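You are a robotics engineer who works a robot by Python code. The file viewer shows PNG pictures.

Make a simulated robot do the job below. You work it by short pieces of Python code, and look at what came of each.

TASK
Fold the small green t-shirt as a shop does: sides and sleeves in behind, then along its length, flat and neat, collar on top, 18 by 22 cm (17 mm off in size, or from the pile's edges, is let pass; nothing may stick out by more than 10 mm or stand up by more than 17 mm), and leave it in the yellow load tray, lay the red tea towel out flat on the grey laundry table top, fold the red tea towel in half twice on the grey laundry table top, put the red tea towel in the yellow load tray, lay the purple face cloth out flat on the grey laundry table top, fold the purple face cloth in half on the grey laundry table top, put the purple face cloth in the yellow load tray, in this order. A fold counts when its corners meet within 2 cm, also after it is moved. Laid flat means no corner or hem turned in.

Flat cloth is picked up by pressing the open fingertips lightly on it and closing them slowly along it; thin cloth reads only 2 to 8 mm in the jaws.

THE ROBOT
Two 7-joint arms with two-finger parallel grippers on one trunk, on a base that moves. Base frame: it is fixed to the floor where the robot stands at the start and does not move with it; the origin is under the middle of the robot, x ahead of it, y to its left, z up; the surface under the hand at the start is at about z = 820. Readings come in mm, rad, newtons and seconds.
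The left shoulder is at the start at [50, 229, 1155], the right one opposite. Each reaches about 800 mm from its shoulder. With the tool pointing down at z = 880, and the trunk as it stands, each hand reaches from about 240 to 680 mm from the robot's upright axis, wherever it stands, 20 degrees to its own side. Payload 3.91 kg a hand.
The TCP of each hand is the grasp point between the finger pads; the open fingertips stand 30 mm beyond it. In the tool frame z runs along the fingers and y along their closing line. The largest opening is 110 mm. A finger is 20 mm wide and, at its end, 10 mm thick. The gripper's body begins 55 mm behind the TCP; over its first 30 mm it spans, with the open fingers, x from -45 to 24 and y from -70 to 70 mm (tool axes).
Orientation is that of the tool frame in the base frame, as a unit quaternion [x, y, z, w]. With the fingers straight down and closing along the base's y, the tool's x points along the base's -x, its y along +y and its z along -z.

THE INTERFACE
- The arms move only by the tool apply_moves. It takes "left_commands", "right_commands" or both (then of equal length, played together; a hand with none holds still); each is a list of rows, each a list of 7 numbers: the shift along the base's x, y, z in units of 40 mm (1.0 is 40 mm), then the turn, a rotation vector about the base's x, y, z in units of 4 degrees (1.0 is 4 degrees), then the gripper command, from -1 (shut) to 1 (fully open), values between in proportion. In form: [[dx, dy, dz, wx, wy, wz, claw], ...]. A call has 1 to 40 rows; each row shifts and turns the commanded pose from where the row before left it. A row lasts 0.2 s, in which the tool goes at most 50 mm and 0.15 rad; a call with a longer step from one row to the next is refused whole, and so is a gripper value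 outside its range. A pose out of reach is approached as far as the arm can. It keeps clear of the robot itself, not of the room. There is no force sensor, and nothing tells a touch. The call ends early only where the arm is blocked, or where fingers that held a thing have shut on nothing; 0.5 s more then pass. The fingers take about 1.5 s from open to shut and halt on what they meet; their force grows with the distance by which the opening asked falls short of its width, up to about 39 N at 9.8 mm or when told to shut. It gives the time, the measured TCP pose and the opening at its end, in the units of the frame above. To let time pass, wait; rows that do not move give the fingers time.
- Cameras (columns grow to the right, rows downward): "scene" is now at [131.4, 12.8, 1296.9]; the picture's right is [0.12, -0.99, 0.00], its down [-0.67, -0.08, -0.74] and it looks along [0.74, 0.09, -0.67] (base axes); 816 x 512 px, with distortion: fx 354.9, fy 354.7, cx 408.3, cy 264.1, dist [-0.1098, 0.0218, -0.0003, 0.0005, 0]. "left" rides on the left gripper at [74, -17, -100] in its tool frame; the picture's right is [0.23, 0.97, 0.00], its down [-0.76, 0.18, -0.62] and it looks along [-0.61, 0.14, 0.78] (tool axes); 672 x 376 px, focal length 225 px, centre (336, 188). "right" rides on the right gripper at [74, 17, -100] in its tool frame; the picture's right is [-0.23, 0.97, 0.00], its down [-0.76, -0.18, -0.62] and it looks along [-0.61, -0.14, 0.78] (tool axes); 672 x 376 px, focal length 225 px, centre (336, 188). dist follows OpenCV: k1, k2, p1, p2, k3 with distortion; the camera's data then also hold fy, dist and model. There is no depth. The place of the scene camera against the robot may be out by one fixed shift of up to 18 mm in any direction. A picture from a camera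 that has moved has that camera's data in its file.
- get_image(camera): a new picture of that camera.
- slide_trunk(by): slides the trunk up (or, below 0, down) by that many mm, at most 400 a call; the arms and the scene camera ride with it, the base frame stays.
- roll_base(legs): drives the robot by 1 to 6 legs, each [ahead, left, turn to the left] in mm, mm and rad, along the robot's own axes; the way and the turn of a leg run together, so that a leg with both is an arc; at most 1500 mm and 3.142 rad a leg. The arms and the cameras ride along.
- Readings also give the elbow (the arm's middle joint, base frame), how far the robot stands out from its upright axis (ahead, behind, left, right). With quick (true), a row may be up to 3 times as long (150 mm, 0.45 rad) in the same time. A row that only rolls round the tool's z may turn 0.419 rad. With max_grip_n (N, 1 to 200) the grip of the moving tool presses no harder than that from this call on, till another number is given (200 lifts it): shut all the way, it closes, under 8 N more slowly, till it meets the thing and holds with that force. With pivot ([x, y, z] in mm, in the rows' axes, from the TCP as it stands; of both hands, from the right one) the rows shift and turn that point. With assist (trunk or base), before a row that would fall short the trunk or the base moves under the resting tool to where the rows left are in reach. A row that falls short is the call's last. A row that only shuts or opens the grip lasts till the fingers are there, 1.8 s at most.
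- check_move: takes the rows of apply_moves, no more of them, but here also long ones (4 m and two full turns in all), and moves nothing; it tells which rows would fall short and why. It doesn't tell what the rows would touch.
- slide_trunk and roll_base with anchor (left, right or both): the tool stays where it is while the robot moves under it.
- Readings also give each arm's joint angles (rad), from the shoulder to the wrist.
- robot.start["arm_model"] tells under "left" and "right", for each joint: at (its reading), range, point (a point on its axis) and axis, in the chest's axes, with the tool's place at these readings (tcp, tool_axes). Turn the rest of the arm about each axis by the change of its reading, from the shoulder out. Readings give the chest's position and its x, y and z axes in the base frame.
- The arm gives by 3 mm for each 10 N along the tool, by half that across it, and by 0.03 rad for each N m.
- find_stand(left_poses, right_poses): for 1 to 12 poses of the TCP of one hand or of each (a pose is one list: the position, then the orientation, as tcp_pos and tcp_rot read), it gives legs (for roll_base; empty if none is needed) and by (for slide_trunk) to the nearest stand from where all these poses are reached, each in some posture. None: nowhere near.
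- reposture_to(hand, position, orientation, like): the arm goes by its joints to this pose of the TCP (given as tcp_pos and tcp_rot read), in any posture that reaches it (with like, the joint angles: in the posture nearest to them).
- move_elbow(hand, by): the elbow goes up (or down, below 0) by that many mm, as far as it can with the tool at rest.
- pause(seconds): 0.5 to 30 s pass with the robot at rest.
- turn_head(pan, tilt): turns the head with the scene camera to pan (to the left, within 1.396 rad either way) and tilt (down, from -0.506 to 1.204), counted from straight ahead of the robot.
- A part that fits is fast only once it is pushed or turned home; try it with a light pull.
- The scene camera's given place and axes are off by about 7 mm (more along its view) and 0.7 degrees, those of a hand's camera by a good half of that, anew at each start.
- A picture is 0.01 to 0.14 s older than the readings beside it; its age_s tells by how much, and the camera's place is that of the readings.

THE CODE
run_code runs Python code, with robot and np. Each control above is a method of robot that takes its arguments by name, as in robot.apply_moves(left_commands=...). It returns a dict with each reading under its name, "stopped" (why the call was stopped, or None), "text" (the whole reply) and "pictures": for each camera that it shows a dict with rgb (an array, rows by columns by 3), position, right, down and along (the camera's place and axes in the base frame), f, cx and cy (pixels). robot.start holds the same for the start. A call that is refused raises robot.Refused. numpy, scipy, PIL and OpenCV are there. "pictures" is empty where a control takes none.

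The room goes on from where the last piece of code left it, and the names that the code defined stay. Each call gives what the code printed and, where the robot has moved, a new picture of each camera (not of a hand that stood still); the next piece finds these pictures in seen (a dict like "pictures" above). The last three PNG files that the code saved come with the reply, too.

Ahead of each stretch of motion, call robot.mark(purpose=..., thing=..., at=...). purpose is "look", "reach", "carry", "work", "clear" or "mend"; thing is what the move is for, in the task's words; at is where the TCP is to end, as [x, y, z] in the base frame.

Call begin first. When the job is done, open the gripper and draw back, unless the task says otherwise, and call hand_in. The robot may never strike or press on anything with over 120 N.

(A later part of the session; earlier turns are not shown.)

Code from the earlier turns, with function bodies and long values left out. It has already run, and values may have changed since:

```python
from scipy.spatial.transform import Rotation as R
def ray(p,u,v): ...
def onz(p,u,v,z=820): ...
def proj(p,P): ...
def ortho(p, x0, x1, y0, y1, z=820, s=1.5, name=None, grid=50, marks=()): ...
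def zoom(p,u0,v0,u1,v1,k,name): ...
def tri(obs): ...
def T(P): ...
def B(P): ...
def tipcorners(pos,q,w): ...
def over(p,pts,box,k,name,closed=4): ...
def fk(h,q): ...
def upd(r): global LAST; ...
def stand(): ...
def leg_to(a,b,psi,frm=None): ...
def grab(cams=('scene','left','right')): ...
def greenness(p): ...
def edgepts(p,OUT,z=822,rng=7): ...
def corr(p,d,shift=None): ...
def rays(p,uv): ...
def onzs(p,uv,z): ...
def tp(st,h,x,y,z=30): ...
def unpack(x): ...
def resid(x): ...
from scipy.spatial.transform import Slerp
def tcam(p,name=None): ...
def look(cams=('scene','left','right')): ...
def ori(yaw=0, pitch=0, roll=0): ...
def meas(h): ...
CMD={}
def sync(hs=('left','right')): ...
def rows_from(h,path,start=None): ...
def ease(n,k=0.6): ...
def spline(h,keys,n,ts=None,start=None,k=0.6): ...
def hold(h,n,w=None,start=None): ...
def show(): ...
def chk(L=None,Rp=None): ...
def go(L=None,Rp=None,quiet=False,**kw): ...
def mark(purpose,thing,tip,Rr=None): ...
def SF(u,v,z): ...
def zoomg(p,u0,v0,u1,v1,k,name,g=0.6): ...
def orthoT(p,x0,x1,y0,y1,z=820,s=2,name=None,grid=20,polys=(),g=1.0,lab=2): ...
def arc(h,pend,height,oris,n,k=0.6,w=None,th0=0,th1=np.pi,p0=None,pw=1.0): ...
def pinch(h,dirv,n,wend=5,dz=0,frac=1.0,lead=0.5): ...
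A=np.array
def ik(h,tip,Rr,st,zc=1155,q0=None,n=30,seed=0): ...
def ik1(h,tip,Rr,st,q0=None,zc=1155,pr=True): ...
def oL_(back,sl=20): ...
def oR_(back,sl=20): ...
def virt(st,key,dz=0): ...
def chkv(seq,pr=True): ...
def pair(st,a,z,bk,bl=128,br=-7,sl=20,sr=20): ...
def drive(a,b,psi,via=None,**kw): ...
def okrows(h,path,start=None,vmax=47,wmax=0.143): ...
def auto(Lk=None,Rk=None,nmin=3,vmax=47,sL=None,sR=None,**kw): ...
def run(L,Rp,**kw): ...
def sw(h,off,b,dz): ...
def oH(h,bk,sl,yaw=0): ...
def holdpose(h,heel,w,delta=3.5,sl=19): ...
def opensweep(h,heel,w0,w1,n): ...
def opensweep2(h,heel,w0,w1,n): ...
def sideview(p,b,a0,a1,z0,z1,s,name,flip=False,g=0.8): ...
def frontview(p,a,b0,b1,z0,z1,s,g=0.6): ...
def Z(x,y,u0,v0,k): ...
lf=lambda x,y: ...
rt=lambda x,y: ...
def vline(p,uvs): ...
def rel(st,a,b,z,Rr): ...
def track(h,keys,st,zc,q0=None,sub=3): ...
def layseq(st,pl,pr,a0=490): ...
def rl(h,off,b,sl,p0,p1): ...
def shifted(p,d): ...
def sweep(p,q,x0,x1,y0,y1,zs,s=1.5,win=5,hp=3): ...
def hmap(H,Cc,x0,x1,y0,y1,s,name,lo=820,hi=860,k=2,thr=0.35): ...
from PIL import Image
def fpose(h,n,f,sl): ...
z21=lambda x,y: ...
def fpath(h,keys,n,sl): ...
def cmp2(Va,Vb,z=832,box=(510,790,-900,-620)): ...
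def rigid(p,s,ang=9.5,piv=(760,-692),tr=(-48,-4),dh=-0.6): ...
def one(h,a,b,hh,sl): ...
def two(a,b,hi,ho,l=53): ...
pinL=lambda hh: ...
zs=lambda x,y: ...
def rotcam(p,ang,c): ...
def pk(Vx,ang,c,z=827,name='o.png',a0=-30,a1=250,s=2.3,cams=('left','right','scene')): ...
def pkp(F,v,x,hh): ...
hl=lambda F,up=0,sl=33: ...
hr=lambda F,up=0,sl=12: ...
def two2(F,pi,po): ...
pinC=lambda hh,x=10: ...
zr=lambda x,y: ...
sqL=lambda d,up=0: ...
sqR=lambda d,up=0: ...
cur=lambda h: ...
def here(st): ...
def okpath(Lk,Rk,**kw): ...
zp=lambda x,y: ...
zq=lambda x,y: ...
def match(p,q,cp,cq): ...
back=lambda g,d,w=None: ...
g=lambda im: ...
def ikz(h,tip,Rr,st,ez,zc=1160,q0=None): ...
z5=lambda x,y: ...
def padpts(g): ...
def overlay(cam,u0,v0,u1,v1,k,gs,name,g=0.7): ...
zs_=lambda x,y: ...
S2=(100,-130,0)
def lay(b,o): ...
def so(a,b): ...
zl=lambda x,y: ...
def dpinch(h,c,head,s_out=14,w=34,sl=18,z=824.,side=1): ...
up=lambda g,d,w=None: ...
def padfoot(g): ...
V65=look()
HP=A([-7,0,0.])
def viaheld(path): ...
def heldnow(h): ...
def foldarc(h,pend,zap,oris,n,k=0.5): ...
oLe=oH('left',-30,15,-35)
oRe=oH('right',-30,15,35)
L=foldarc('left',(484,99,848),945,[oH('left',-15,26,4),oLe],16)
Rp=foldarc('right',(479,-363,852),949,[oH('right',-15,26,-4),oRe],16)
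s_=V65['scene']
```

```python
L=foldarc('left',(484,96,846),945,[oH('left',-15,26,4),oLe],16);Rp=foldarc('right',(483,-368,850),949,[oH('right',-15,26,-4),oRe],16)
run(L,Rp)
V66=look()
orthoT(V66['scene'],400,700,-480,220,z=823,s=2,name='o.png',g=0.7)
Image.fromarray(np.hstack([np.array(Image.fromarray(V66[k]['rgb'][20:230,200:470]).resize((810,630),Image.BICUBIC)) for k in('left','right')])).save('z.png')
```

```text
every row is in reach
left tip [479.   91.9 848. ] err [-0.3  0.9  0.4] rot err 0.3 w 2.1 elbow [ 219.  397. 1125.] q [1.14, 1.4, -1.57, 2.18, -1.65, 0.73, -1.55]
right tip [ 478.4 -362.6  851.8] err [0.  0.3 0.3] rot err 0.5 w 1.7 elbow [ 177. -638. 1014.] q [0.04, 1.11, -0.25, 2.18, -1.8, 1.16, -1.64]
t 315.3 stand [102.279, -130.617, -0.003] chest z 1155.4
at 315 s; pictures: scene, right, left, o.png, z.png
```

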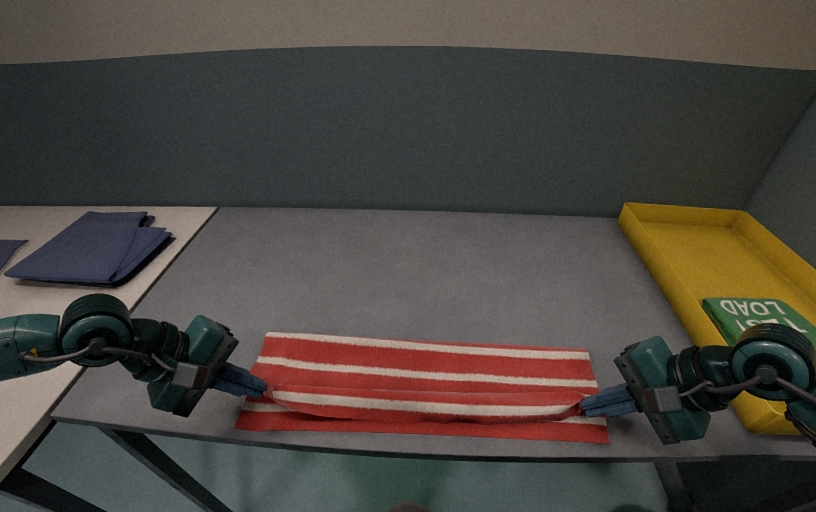

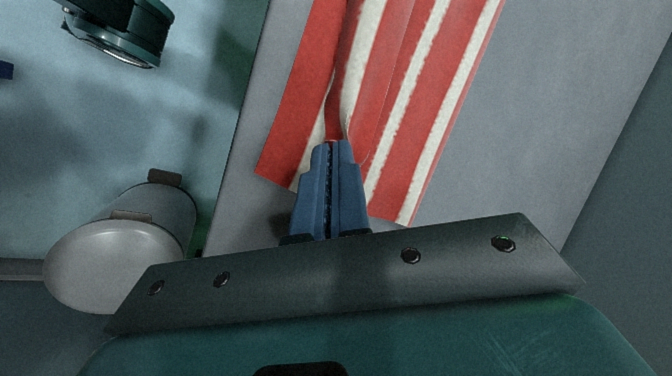

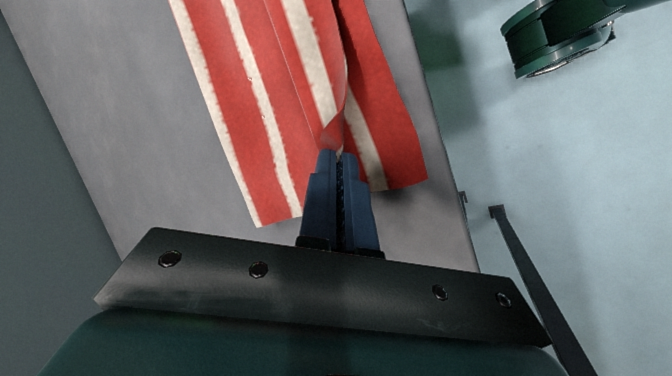

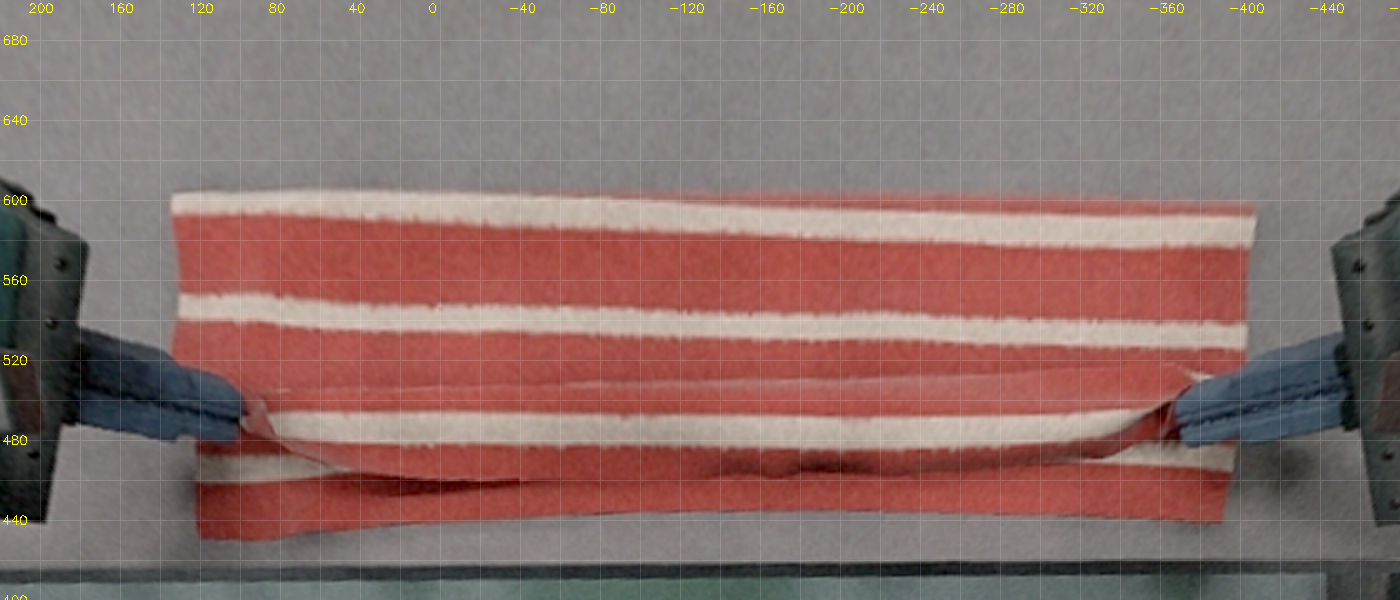

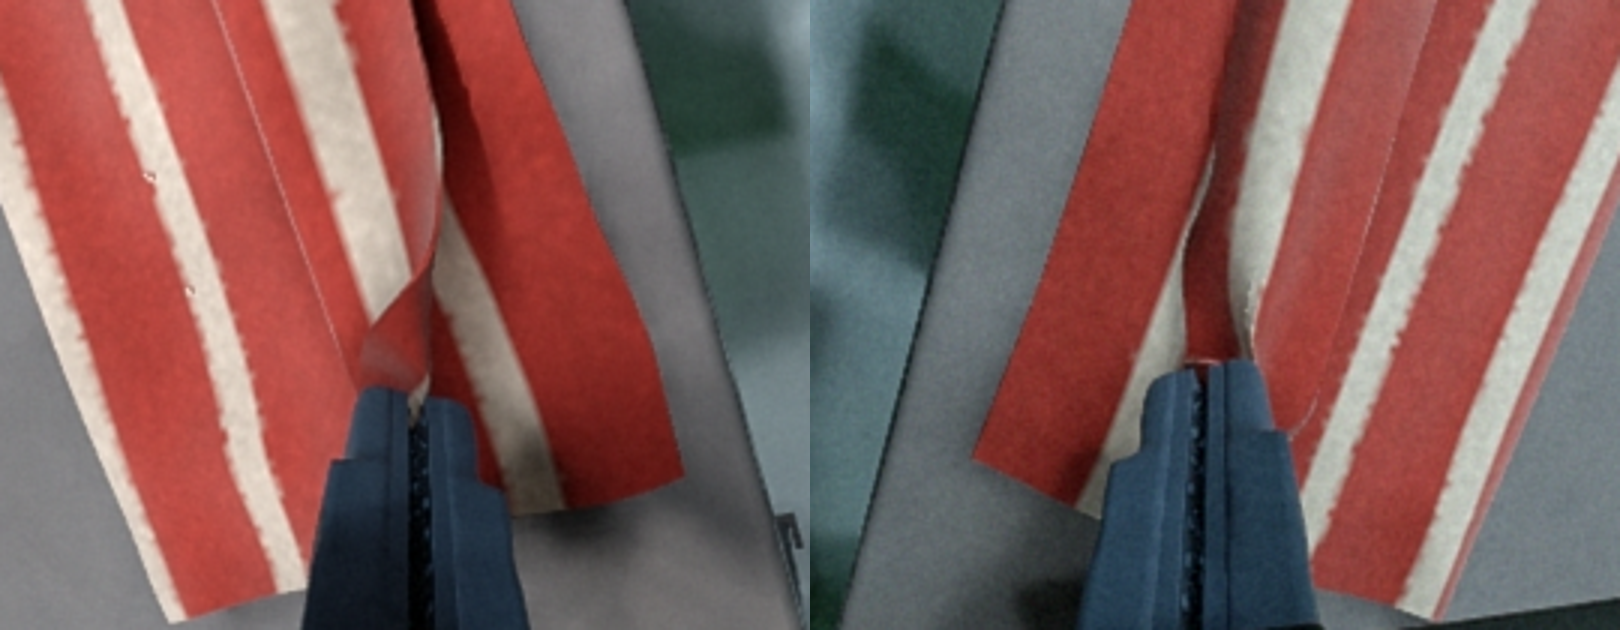

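```python
print(V66['left']['position'],V66['right']['position'])
Image.fromarray(np.hstack([orthoT(V66['left'],410,630,-60,150,z=824,s=4,g=0.8,grid=10),orthoT(V66['right'],410,630,-430,-220,z=827,s=4,g=0.8,grid=10)])).save('o.png')
H,Cc=sweep(V66['left'],V66['scene'],420,620,-60,140,np.arange(815,860,1.0),s=1.5,win=4,hp=5)
hmap(H,Cc,420,620,-60,140,1.5,'hm.png',k=2,thr=0.5)
```

```text
[410.5  88.7 977.6] [ 414.4 -364.   980.5]
at 315 s; pictures: o.png, hm.png
```

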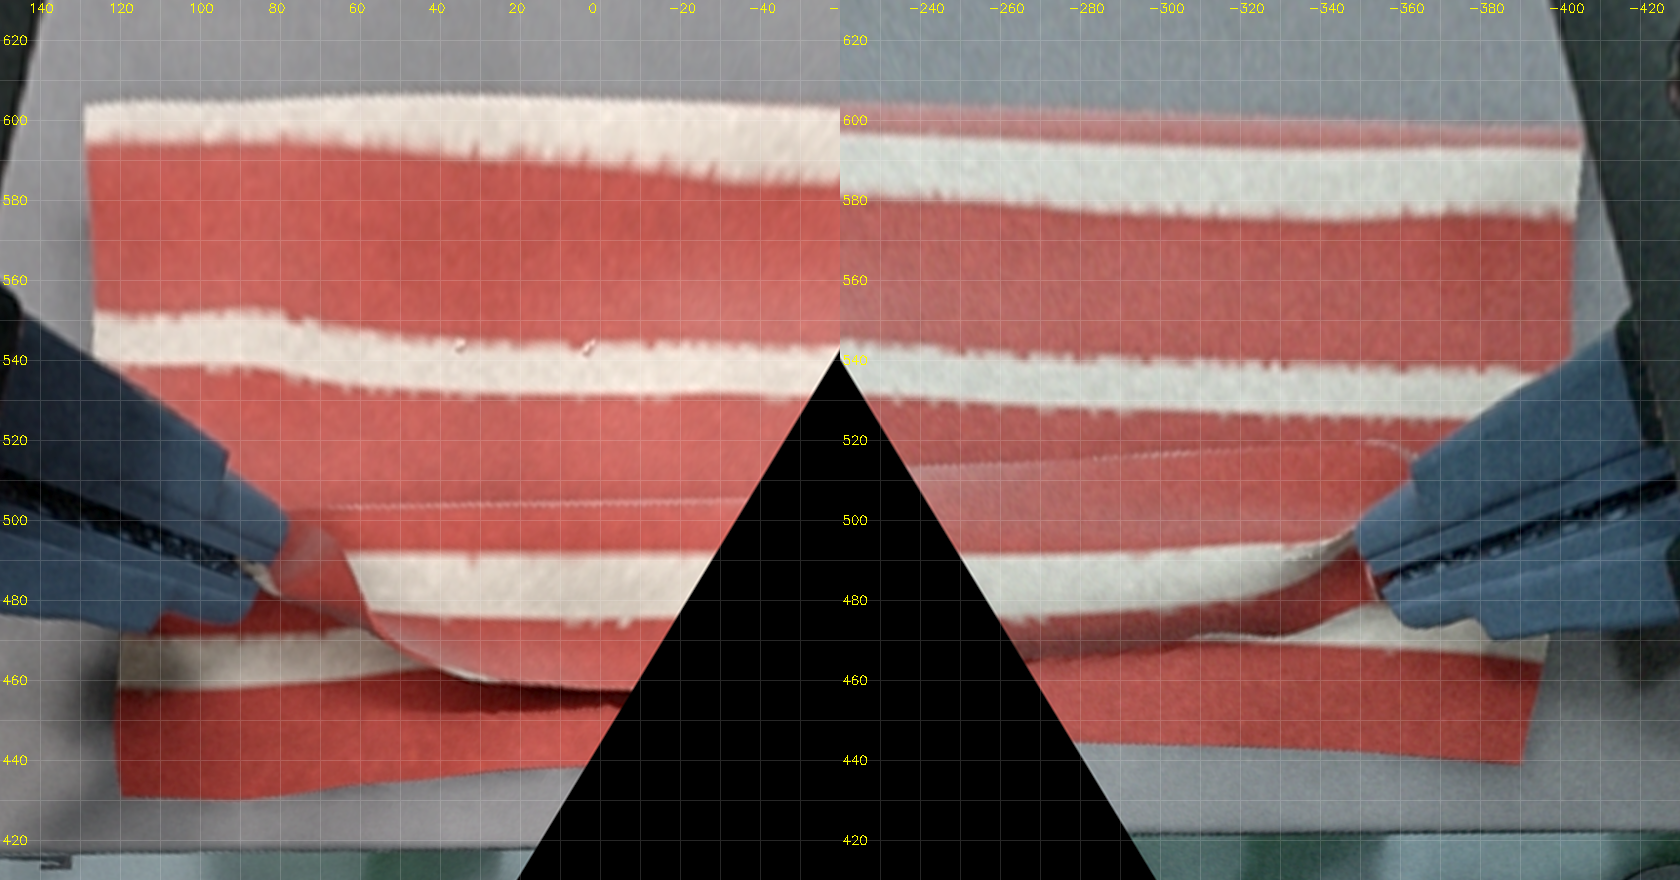

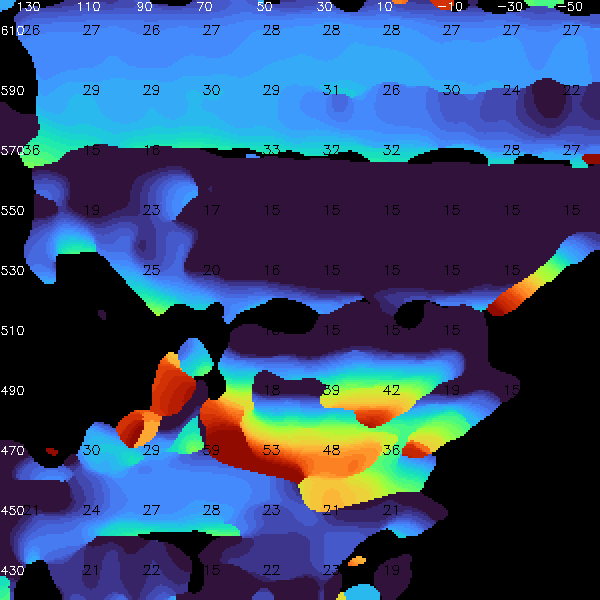

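```python
oLe=oH('left',-58,4,-26);oRe=oH('right',-58,4,26)
Lk=viaheld([((545,97,890),oH('left',-40,12,-30),0),((575,97,915),oH('left',-48,9,-28),0),((530,98,880),oH('left',-55,6,-26),0),((494,98,840),oLe,0)])
Rk=viaheld([((560,-372,894),oH('right',-40,12,30),0),((605,-373,922),oH('right',-48,9,28),0),((552,-373,886),oH('right',-55,6,26),0),((512,-373,844),oRe,0)])
L,Rp=auto(Lk,Rk,nmin=13,ts=[0.27,0.48,0.72,1],k=0.4)
for h,P_ in(('left',L),('right',Rp)): print([[ikz(h,p_,r_,S2,ez)[0].round(2).tolist() for ez in(1010,1110)] for p_,r_,w_ in P_[-1:]])
chk(L,Rp);
```

```text
[[[-3.63, 2.1, 2.99, 2.3, -2.69, 0.45, -1.17], [0.61, 1.43, -1.45, 2.3, -3.58, 0.45, 0.03]]]
[[[-0.44, 1.05, -0.12, 2.25, -2.52, 0.45, -1.29], [0.46, 1.44, -1.23, 2.25, -3.46, 0.36, -0.06]]]
every row is in reach
at 315 s; pictures: scene
```

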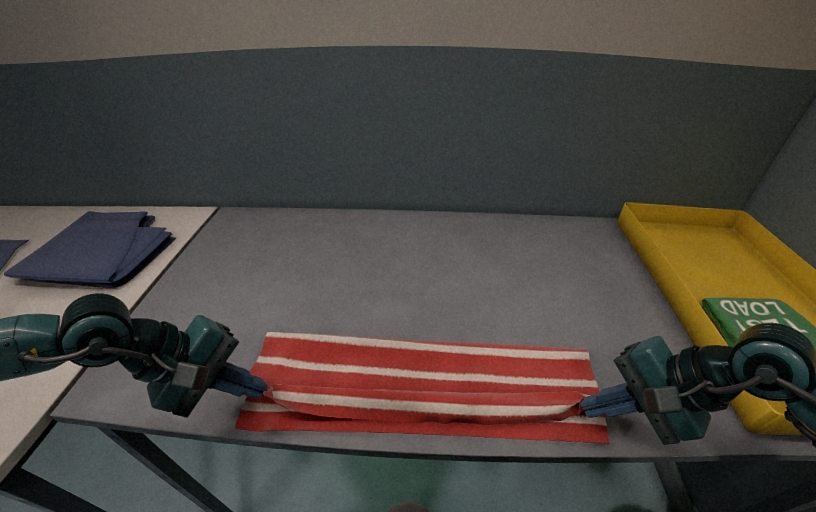

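```python
for pit,sl,yw in [(58,4,26),(52,4,38),(55,10,35),(55,0,42),(50,10,32),(58,12,40),(48,10,35)]:
    p_,r_,_=viaheld([((494,98,840),oH('left',-pit,sl,-yw),0)])[0]
    body=min((p_+r_.apply([x,y,-85]))[2]-819 for x in(-45,24) for y in np.linspace(-70,70,15) if (p_+r_.apply([x,y,-85]))[0]>412)
    print(pit,sl,yw,[ikz('left',p_,r_,S2,ez)[0][4:6].round(2).tolist() for ez in(1010,1060,1110)],'body clearance',round(body))
```

```text
58 4 26 [[-2.69, 0.45], [-3.13, 0.39], [-3.58, 0.45]] body clearance 5
52 4 38 [[-2.05, 0.6], [-2.16, 0.41], [-2.5, 0.25]] body clearance 16
55 10 35 [[-1.82, 0.55], [-1.82, 0.34], [-2.04, 0.13]] body clearance 8
55 0 42 [[-2.05, 0.52], [-2.21, 0.33], [-2.81, 0.19]] body clearance 12
50 10 32 [[-2.0, 0.65], [-2.06, 0.46], [-2.28, 0.28]] body clearance 17
58 12 40 [[-1.47, 0.59], [-1.27, 0.38], [-0.74, 0.19]] body clearance 2
48 10 35 [[-1.92, 0.72], [-1.93, 0.52], [-2.01, 0.32]] body clearance 21
at 315 s; pictures: none, as the robot has not moved
```

```python
oLe=oH('left',-50,10,-33);oRe=oH('right',-50,10,33)
Lk=viaheld([((545,97,890),oH('left',-38,14,-34),0),((575,97,915),oH('left',-43,12,-34),0),((530,98,880),oH('left',-48,11,-33),0),((494,98,839),oLe,0)])
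Rk=viaheld([((560,-372,894),oH('right',-38,14,34),0),((605,-373,922),oH('right',-43,12,34),0),((552,-373,886),oH('right',-48,11,33),0),((512,-373,843),oRe,0)])
L,Rp=auto(Lk,Rk,nmin=13,ts=[0.27,0.48,0.72,1],k=0.4)
run(L,Rp)
V67=look()
orthoT(V67['scene'],400,700,-480,220,z=823,s=2,name='o.png',g=0.7)
Image.fromarray(np.hstack([np.array(Image.fromarray(V67[k]['rgb'][20:230,200:470]).resize((810,630),Image.BICUBIC)) for k in('left','right')])).save('z.png')
```

```text
every row is in reach
left tip [489.   92.8 839.7] err [-0.5  0.1 -0.1] rot err 0.5 w 2.1 elbow [ 189.  403. 1128.] q [0.96, 1.49, -1.63, 2.23, -2.28, 0.21, -1.17]
right tip [ 508.2 -367.   843.6] err [ 0.7  0.8 -0.2] rot err 0.4 w 1.7 elbow [ 122. -624.  990.] q [-0.3, 1.01, -0.04, 2.17, -1.9, 0.76, -1.85]
t 318.4 stand [102.279, -130.617, -0.003] chest z 1155.4
at 318 s; pictures: scene, right, left, o.png, z.png
```

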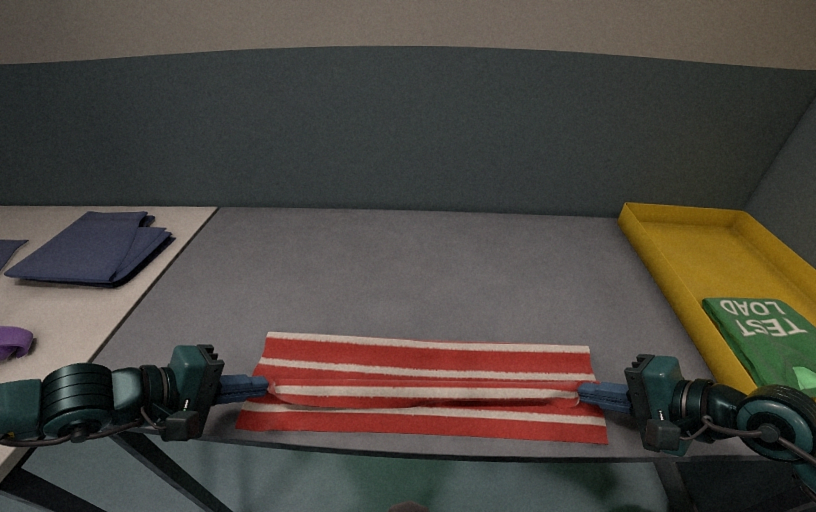

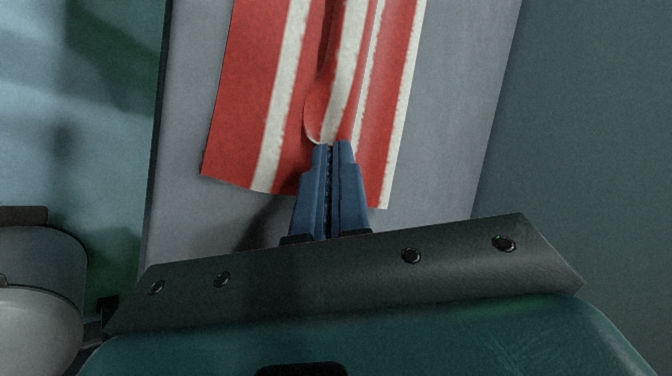

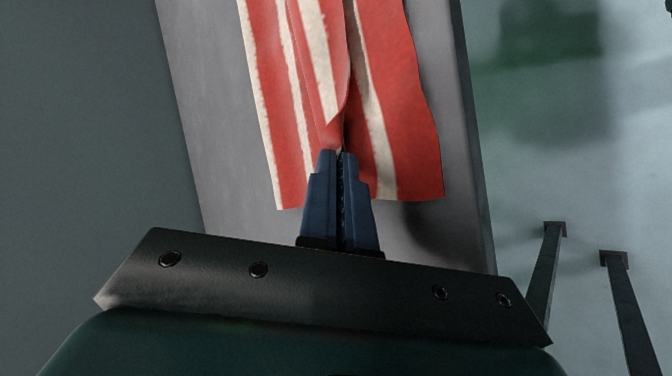

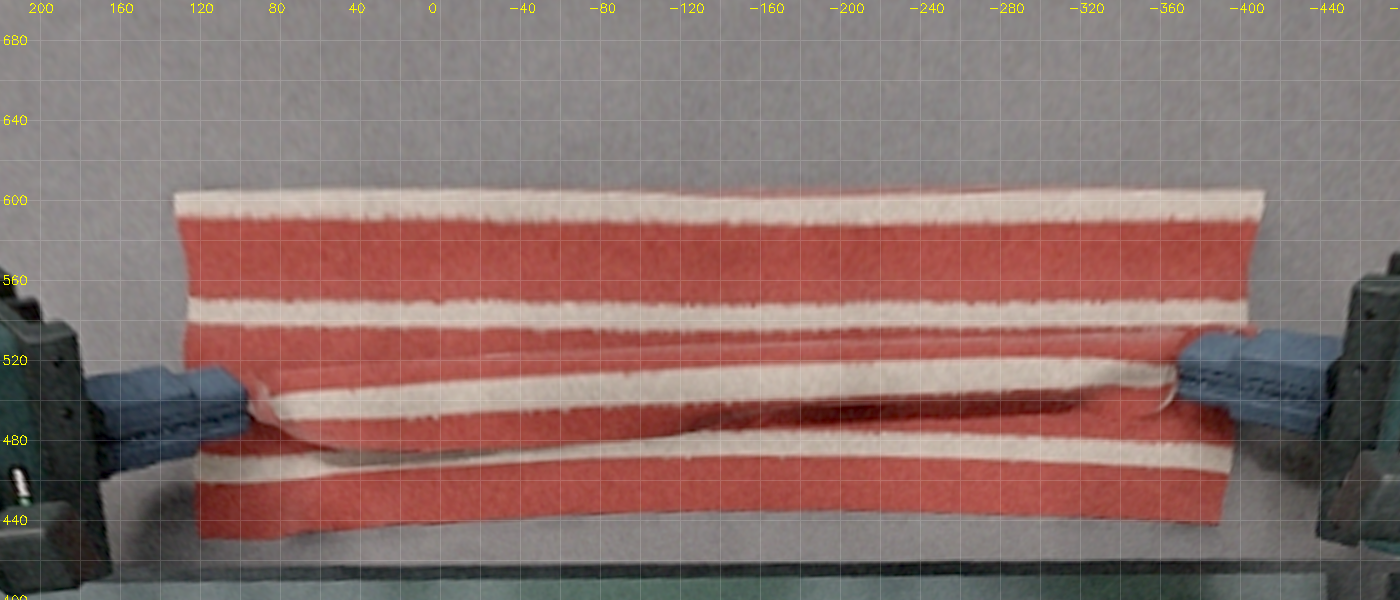

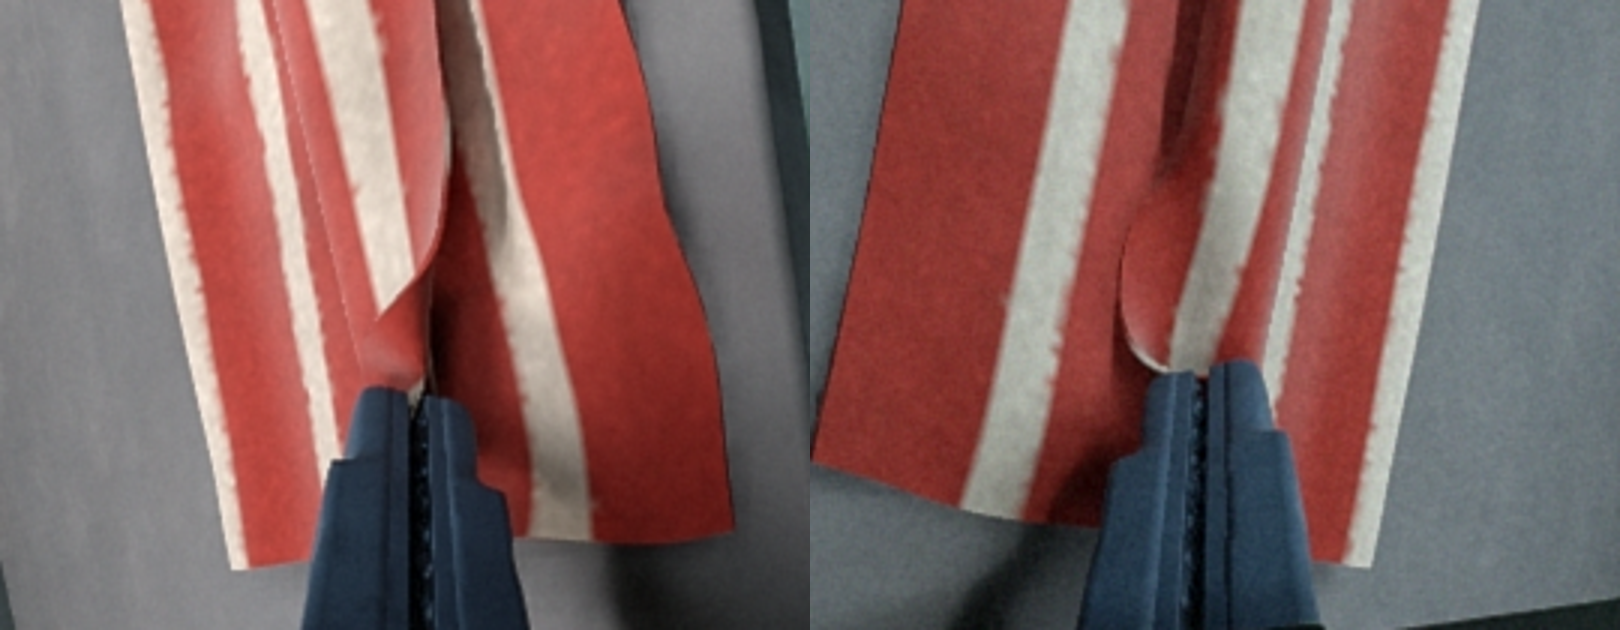

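```python
zL,zR=821,825
oLe=oH('left',-48,12,-33);oRe=oH('right',-48,12,33)
oLa=oH('left',-42,20,-20);oRa=oH('right',-42,20,20)
def lin(h,p1,r1,n,start=None,k=0.5,p0=None,r0=None):
    p0=heldnow(h) if p0 is None else A(p0,float);r0=CMD[h][1] if r0 is None else r0;sl=Slerp([0,1],R.concatenate([r0,r1]))
    return viaheld([(p0+(A(p1)-p0)*s,sl(min(s,1)),0) for s in ease(n,k)])
aL=(620,99,zL+150);aR=(622,-378,zR+150)
L=lin('left',aL,oLa,6)+lin('left',(471,99,zL+15),oLe,9,p0=aL,r0=oLa)
Rp=lin('right',aR,oRa,6)+lin('right',(472,-374,zR+15),oRe,9,p0=aR,r0=oRa)
for h,P_ in(('left',L),('right',Rp)): print([[ikz(h,p_,r_,S2,ez)[0][3:6].round(2).tolist() for ez in(1000,1060,1120)] for p_,r_,w_ in P_[-1:]])
print(okrows('left',L),okrows('right',Rp))
run(L,Rp)
V68=look()
orthoT(V68['scene'],400,700,-480,220,z=823,s=2,name='o.png',g=0.7)
Image.fromarray(np.hstack([np.array(Image.fromarray(V68[k]['rgb'][20:230,200:470]).resize((810,630),Image.BICUBIC)) for k in('left','right')])).save('z.png')
```

```text
[[[2.25, -1.92, 0.75], [2.25, -1.92, 0.5], [2.25, -2.08, 0.27]]]
[[[2.23, -1.84, 0.79], [2.23, -1.81, 0.54], [2.23, -1.84, 0.29]]]
True True
every row is in reach
left tip [466.5  94.5 837.4] err [0.2 0.6 0.4] rot err 0.4 w 2.1 elbow [ 178.  405. 1136.] q [1.0, 1.54, -1.71, 2.26, -2.12, 0.2, -1.35]
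right tip [ 467.7 -368.4  841.1] err [0.3 0.5 0.1] rot err 0.1 w 1.7 elbow [  90. -627. 1004.] q [-0.52, 1.01, 0.12, 2.26, -1.84, 0.76, -1.9]
t 321.8 stand [102.279, -130.617, -0.003] chest z 1154.4
at 322 s; pictures: scene, right, left, o.png, z.png
```

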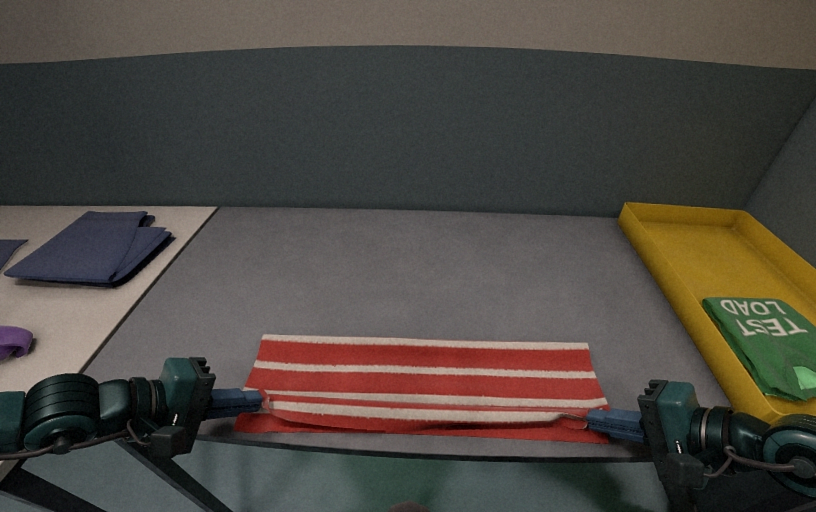

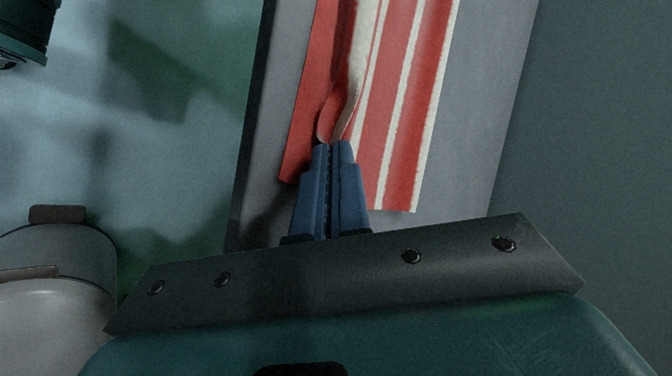

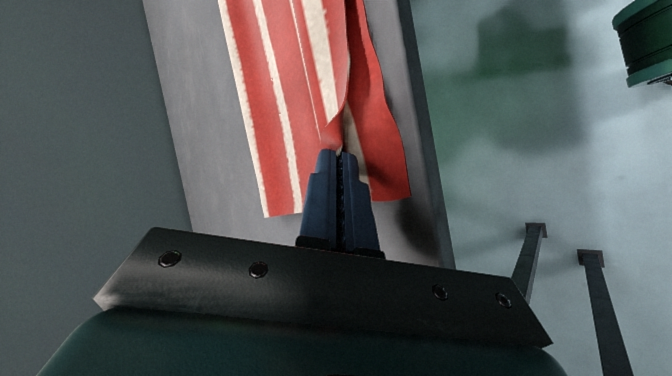

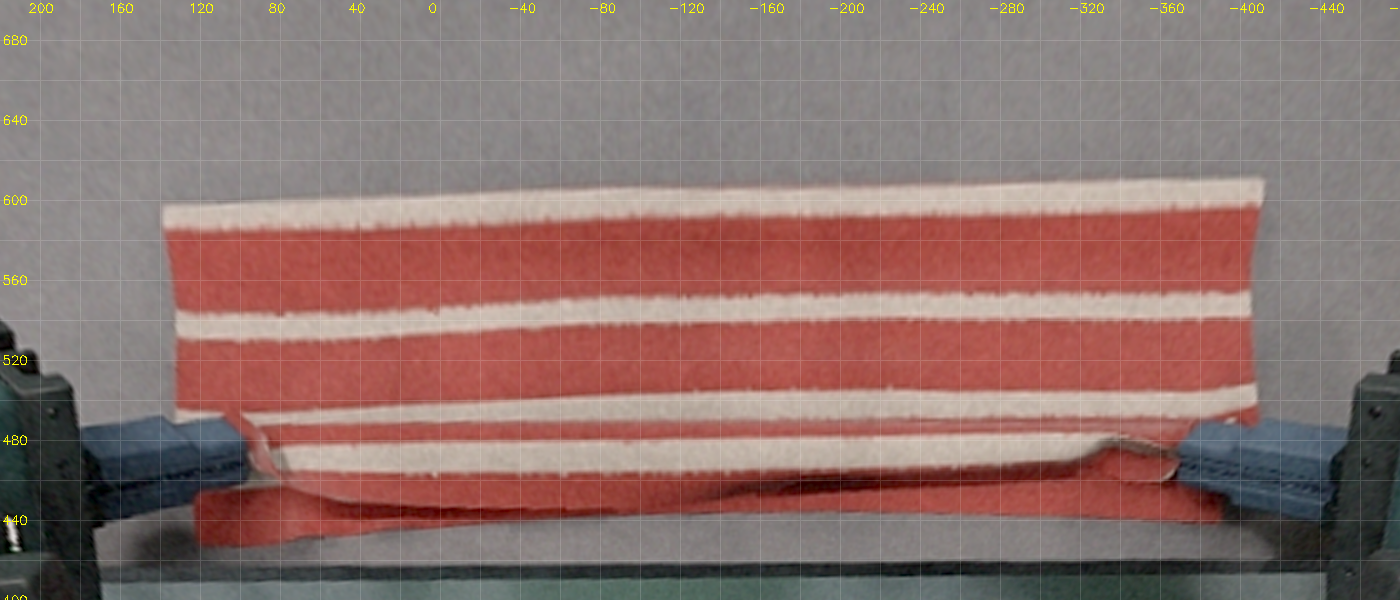

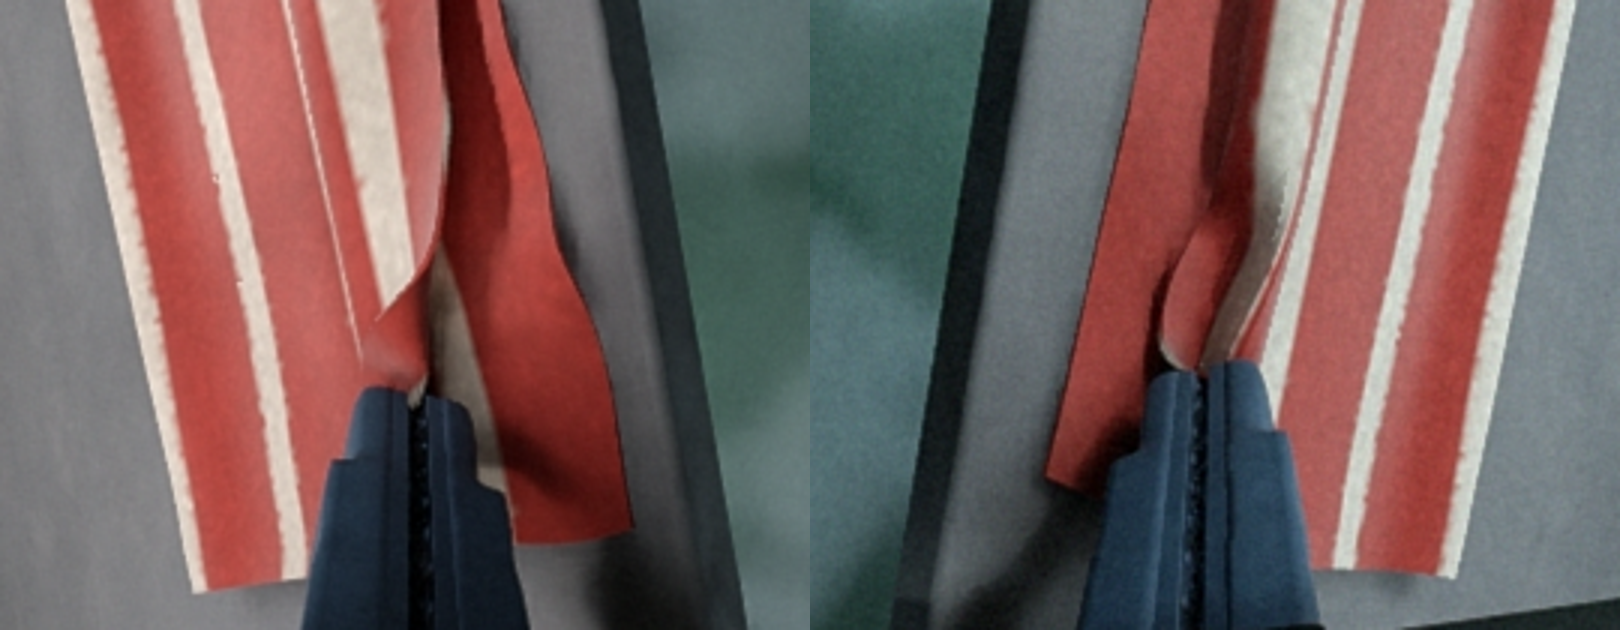

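```python
mark('clear','red tea towel',(435,-385,870))
L=lin('left',(451,99,zL+14),oLe,3,k=0.3);Rp=lin('right',(459,-374,zR+14),oRe,3,k=0.3)
def more(P_,steps): 
    p_,r_,_=P_[-1];return P_+[(p_+A(d,float),r_,w) for d,w in steps]
L=more(L,[((-1,0,1),12),((-3,1,3),16),((-10,5,8),18)]);Rp=more(Rp,[((-1,0,1),12),((-3,-1,3),16),((-10,-5,8),18)])
L2,R2=auto([((432,120,880),oH('left',-25,15,-15),24)],[((438,-395,884),oH('right',-25,15,15),24)],nmin=4,sL=L[-1],sR=Rp[-1])
L+=L2;Rp+=R2
for h,P_,ez in(('left',L,1135),('right',Rp,1010)): print([ikz(h,p_,r_,S2,ez)[0][3:6].round(2).tolist() for p_,r_,w_ in P_[2::2]])
run(L,Rp)
V69=look()
orthoT(V69['scene'],400,700,-480,220,z=823,s=2,name='o.png',g=0.7)
```

```text
[[2.3, -2.28, 0.21], [2.31, -2.23, 0.22], [2.36, -2.11, 0.34], [2.43, -2.02, 0.65], [2.44, -1.91, 0.88]]
[[2.26, -1.84, 0.75], [2.28, -1.83, 0.76], [2.33, -1.87, 0.86], [2.39, -1.94, 1.12], [2.4, -1.93, 1.33]]
every row is in reach
left tip [431.9 120.6 880.7] err [-0.1  0.6  0.7] rot err 0.3 w 24.8 elbow [ 157.  406. 1154.] q [1.11, 1.62, -1.48, 2.44, -1.87, 0.81, -1.02]
right tip [ 438.1 -394.7  883.6] err [ 0.1  0.3 -0.4] rot err 0.3 w 24.8 elbow [ 131. -658. 1062.] q [-0.43, 1.25, 0.23, 2.42, -1.87, 1.14, -1.18]
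t 324.9 stand [102.279, -130.617, -0.003] chest z 1154.4
at 325 s; pictures: scene, right, left, o.png
```

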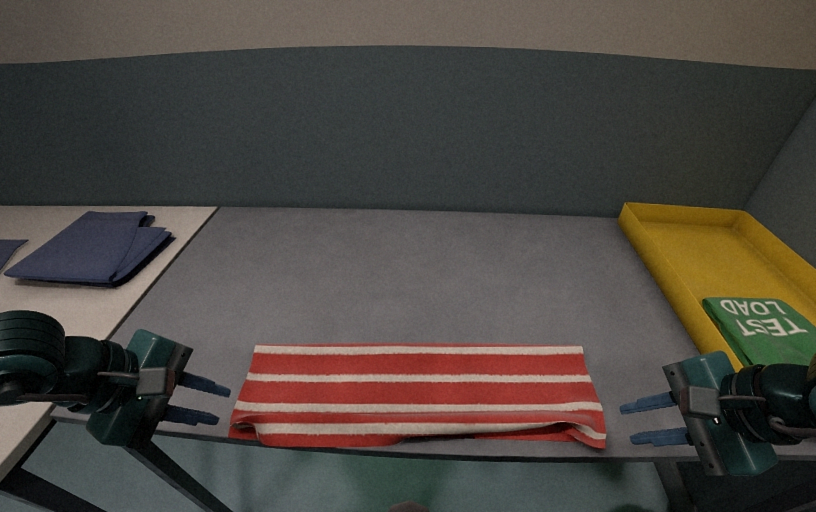

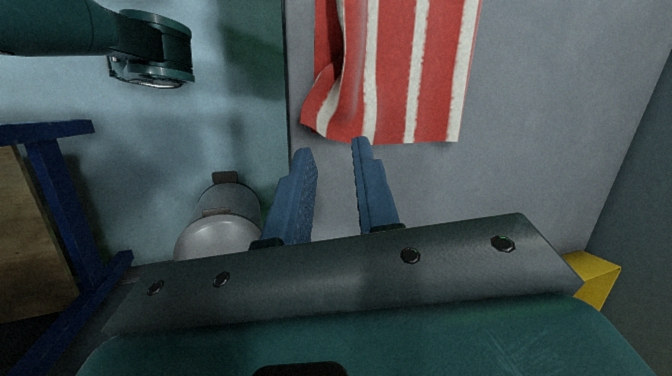

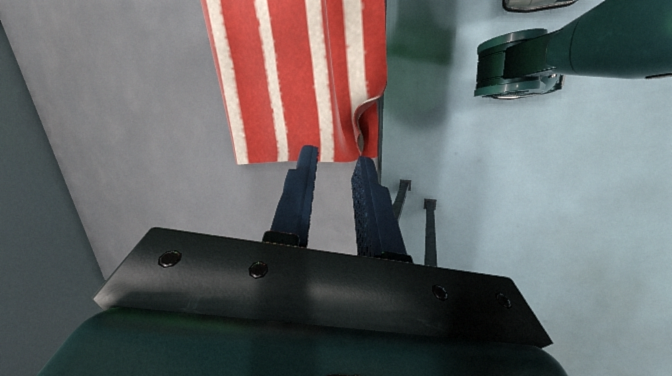

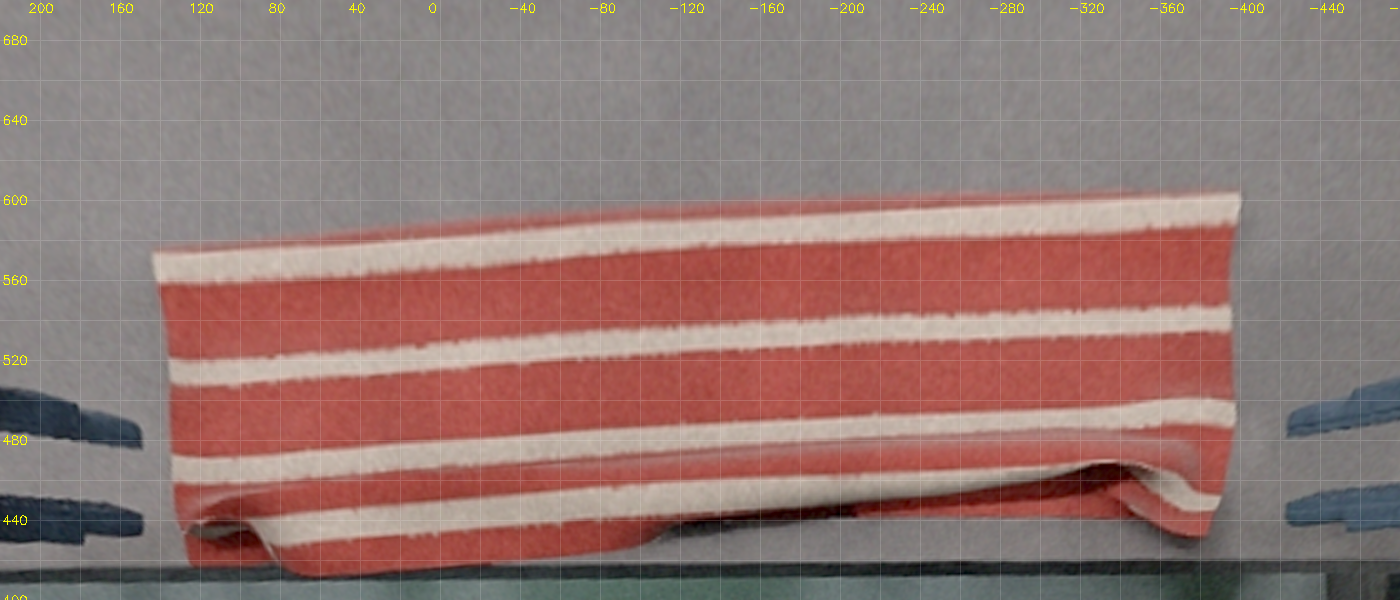

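```python
zoomg(V69['left'],270,0,420,180,6,'z.png',g=0.75)
zoomg(V69['right'],270,0,420,180,6,'z2.png',g=0.75)
im=V69['scene']['rgb'][370:470,215:625];Image.fromarray((255*(np.array(Image.fromarray(im).resize((1845,450),Image.BICUBIC))/255.)**0.7).astype(np.uint8)).save('z3.png')
print(V69['left']['position'],V69['right']['position'])
```

```text
[ 379.1   90.9 1014. ] [ 388.8 -371.3 1016.4]
at 325 s; pictures: z.png, z2.png, z3.png
```

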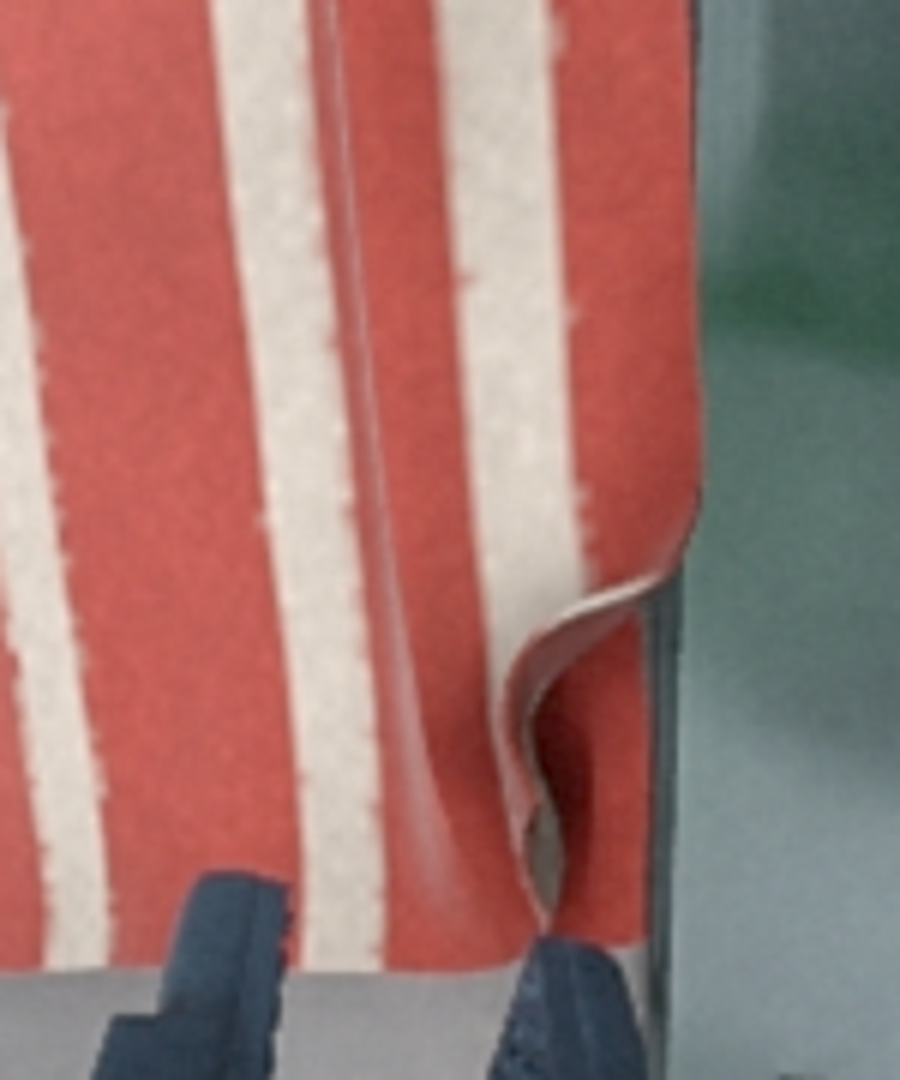

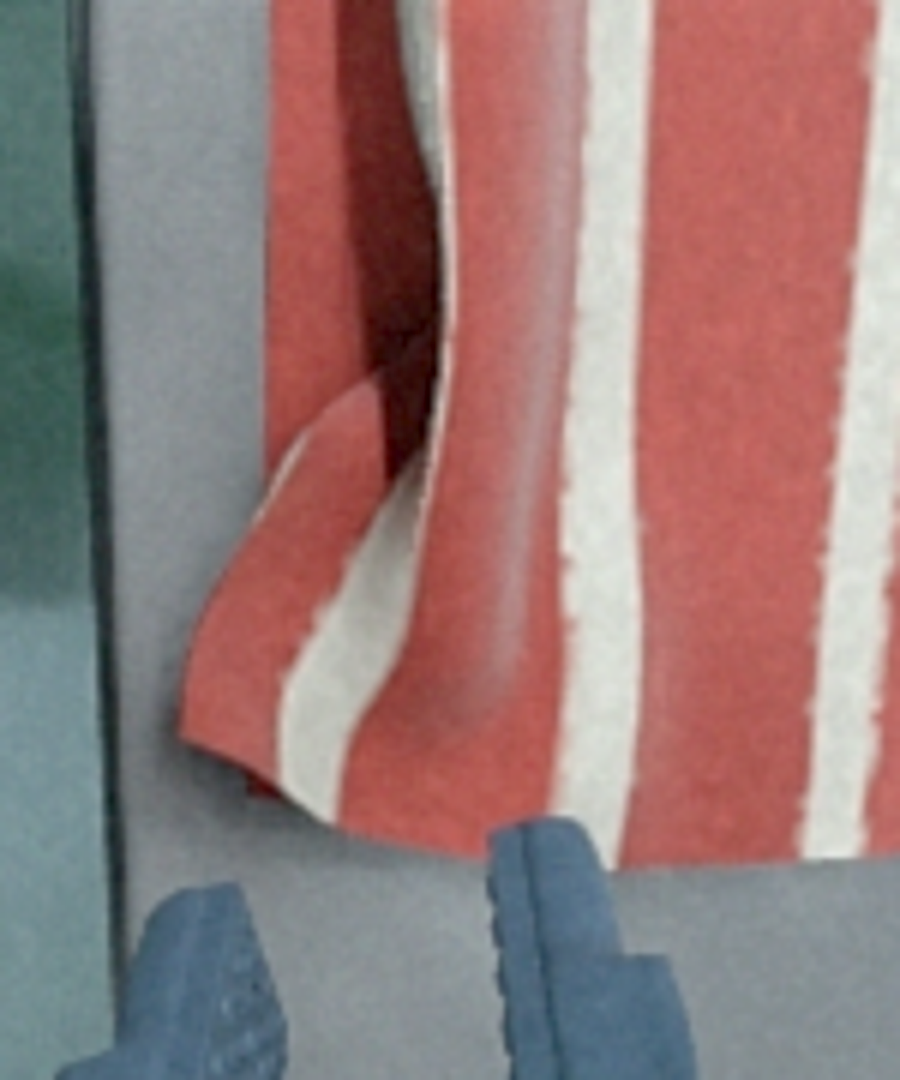

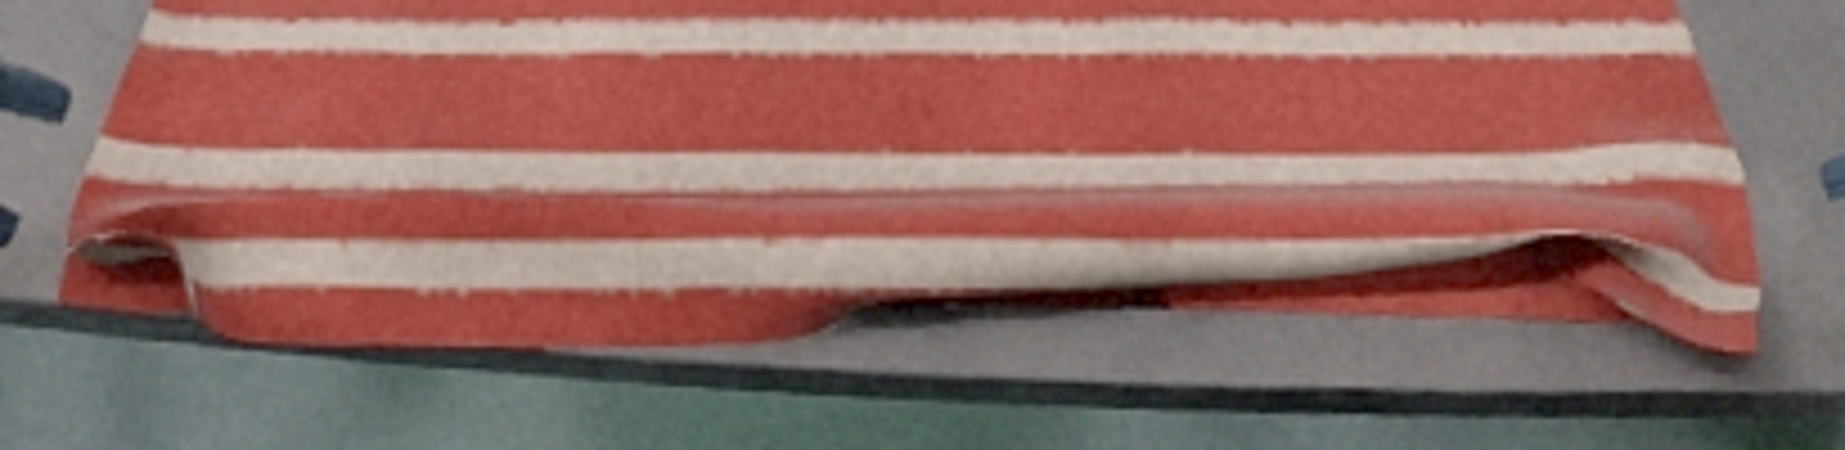

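```python
s_,l_,r_=V69['scene'],V69['left'],V69['right']
z6=lambda x,y:Z(x,y,270,0,6);z3=lambda x,y:Z(x,y,215,370,4.5)
for nm,a_,b_ in [('tip',(180,735),(1755,352)),('s7a',(280,790),(1758,311)),('s7b',(337,825),(1759,288)),('s6a',(552,862),(1745,183)),('s6b',(620,868),(1737,148)),('s5',(803,858),(1693,52))]:
    X,e=tri([(r_,*z6(*a_)),(s_,*z3(*b_))]);print('R',nm,X.round(1),np.round(e,1).tolist())
print('R bottom corner',onz(r_,*z6(248,795),824),'edge',onz(r_,*z6(118,750),823))
for nm,a_,b_ in [('bottom corner',(645,945),(60,302)),('s6a',(383,970),(88,172)),('tip?',(540,800),(125,232)),('side',(545,930),(70,250)),('hem',(690,530),(205,330))]:
    X,e=tri([(l_,*z6(*a_)),(s_,*z3(*b_))]);print('L',nm,X.round(1),np.round(e,1).tolist())
zoomg(s_,220,395,280,450,18,'z.png',g=0.65);zoomg(l_,335,80,395,170,12,'z2.png',g=0.6)
```

```text
R tip [ 428.  -376.9  833.3] [[-0.2, 0.1], [-0.1, -0.1]]
R s7a [ 442.8 -384.3  828.7] [[-0.5, 0.2], [-0.2, -0.3]]
R s7b [ 452.6 -389.7  823.7] [[-0.8, 0.2], [-0.2, -0.5]]
R s6a [ 486.2 -395.1  826.9] [[-1.2, -0.0], [-0.1, -0.8]]
R s6b [ 498.  -396.1  827.8] [[-1.1, -0.1], [-0.0, -0.7]]
R s5 [ 537.  -395.6  822.2] [[-0.8, -0.2], [0.1, -0.6]]
R bottom corner [ 439.8 -385.2  824. ] edge [ 421.8 -379.3  823. ]
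L bottom corner [417.1 124.5 823.4] [[-0.5, -0.3], [-0.3, 0.3]]
L s6a [455.1 128.7 830.9] [[-1.2, -0.2], [-0.3, 0.7]]
L tip? [429.  102.2 844.9] [[-3.5, -1.2], [-1.2, 2.0]]
L side [428.  120.9 836.4] [[-0.3, -0.1], [-0.1, 0.2]]
L hem [410.4  71.9 833.8] [[0.5, 0.2], [0.2, -0.3]]
at 325 s; pictures: z.png, z2.png
```

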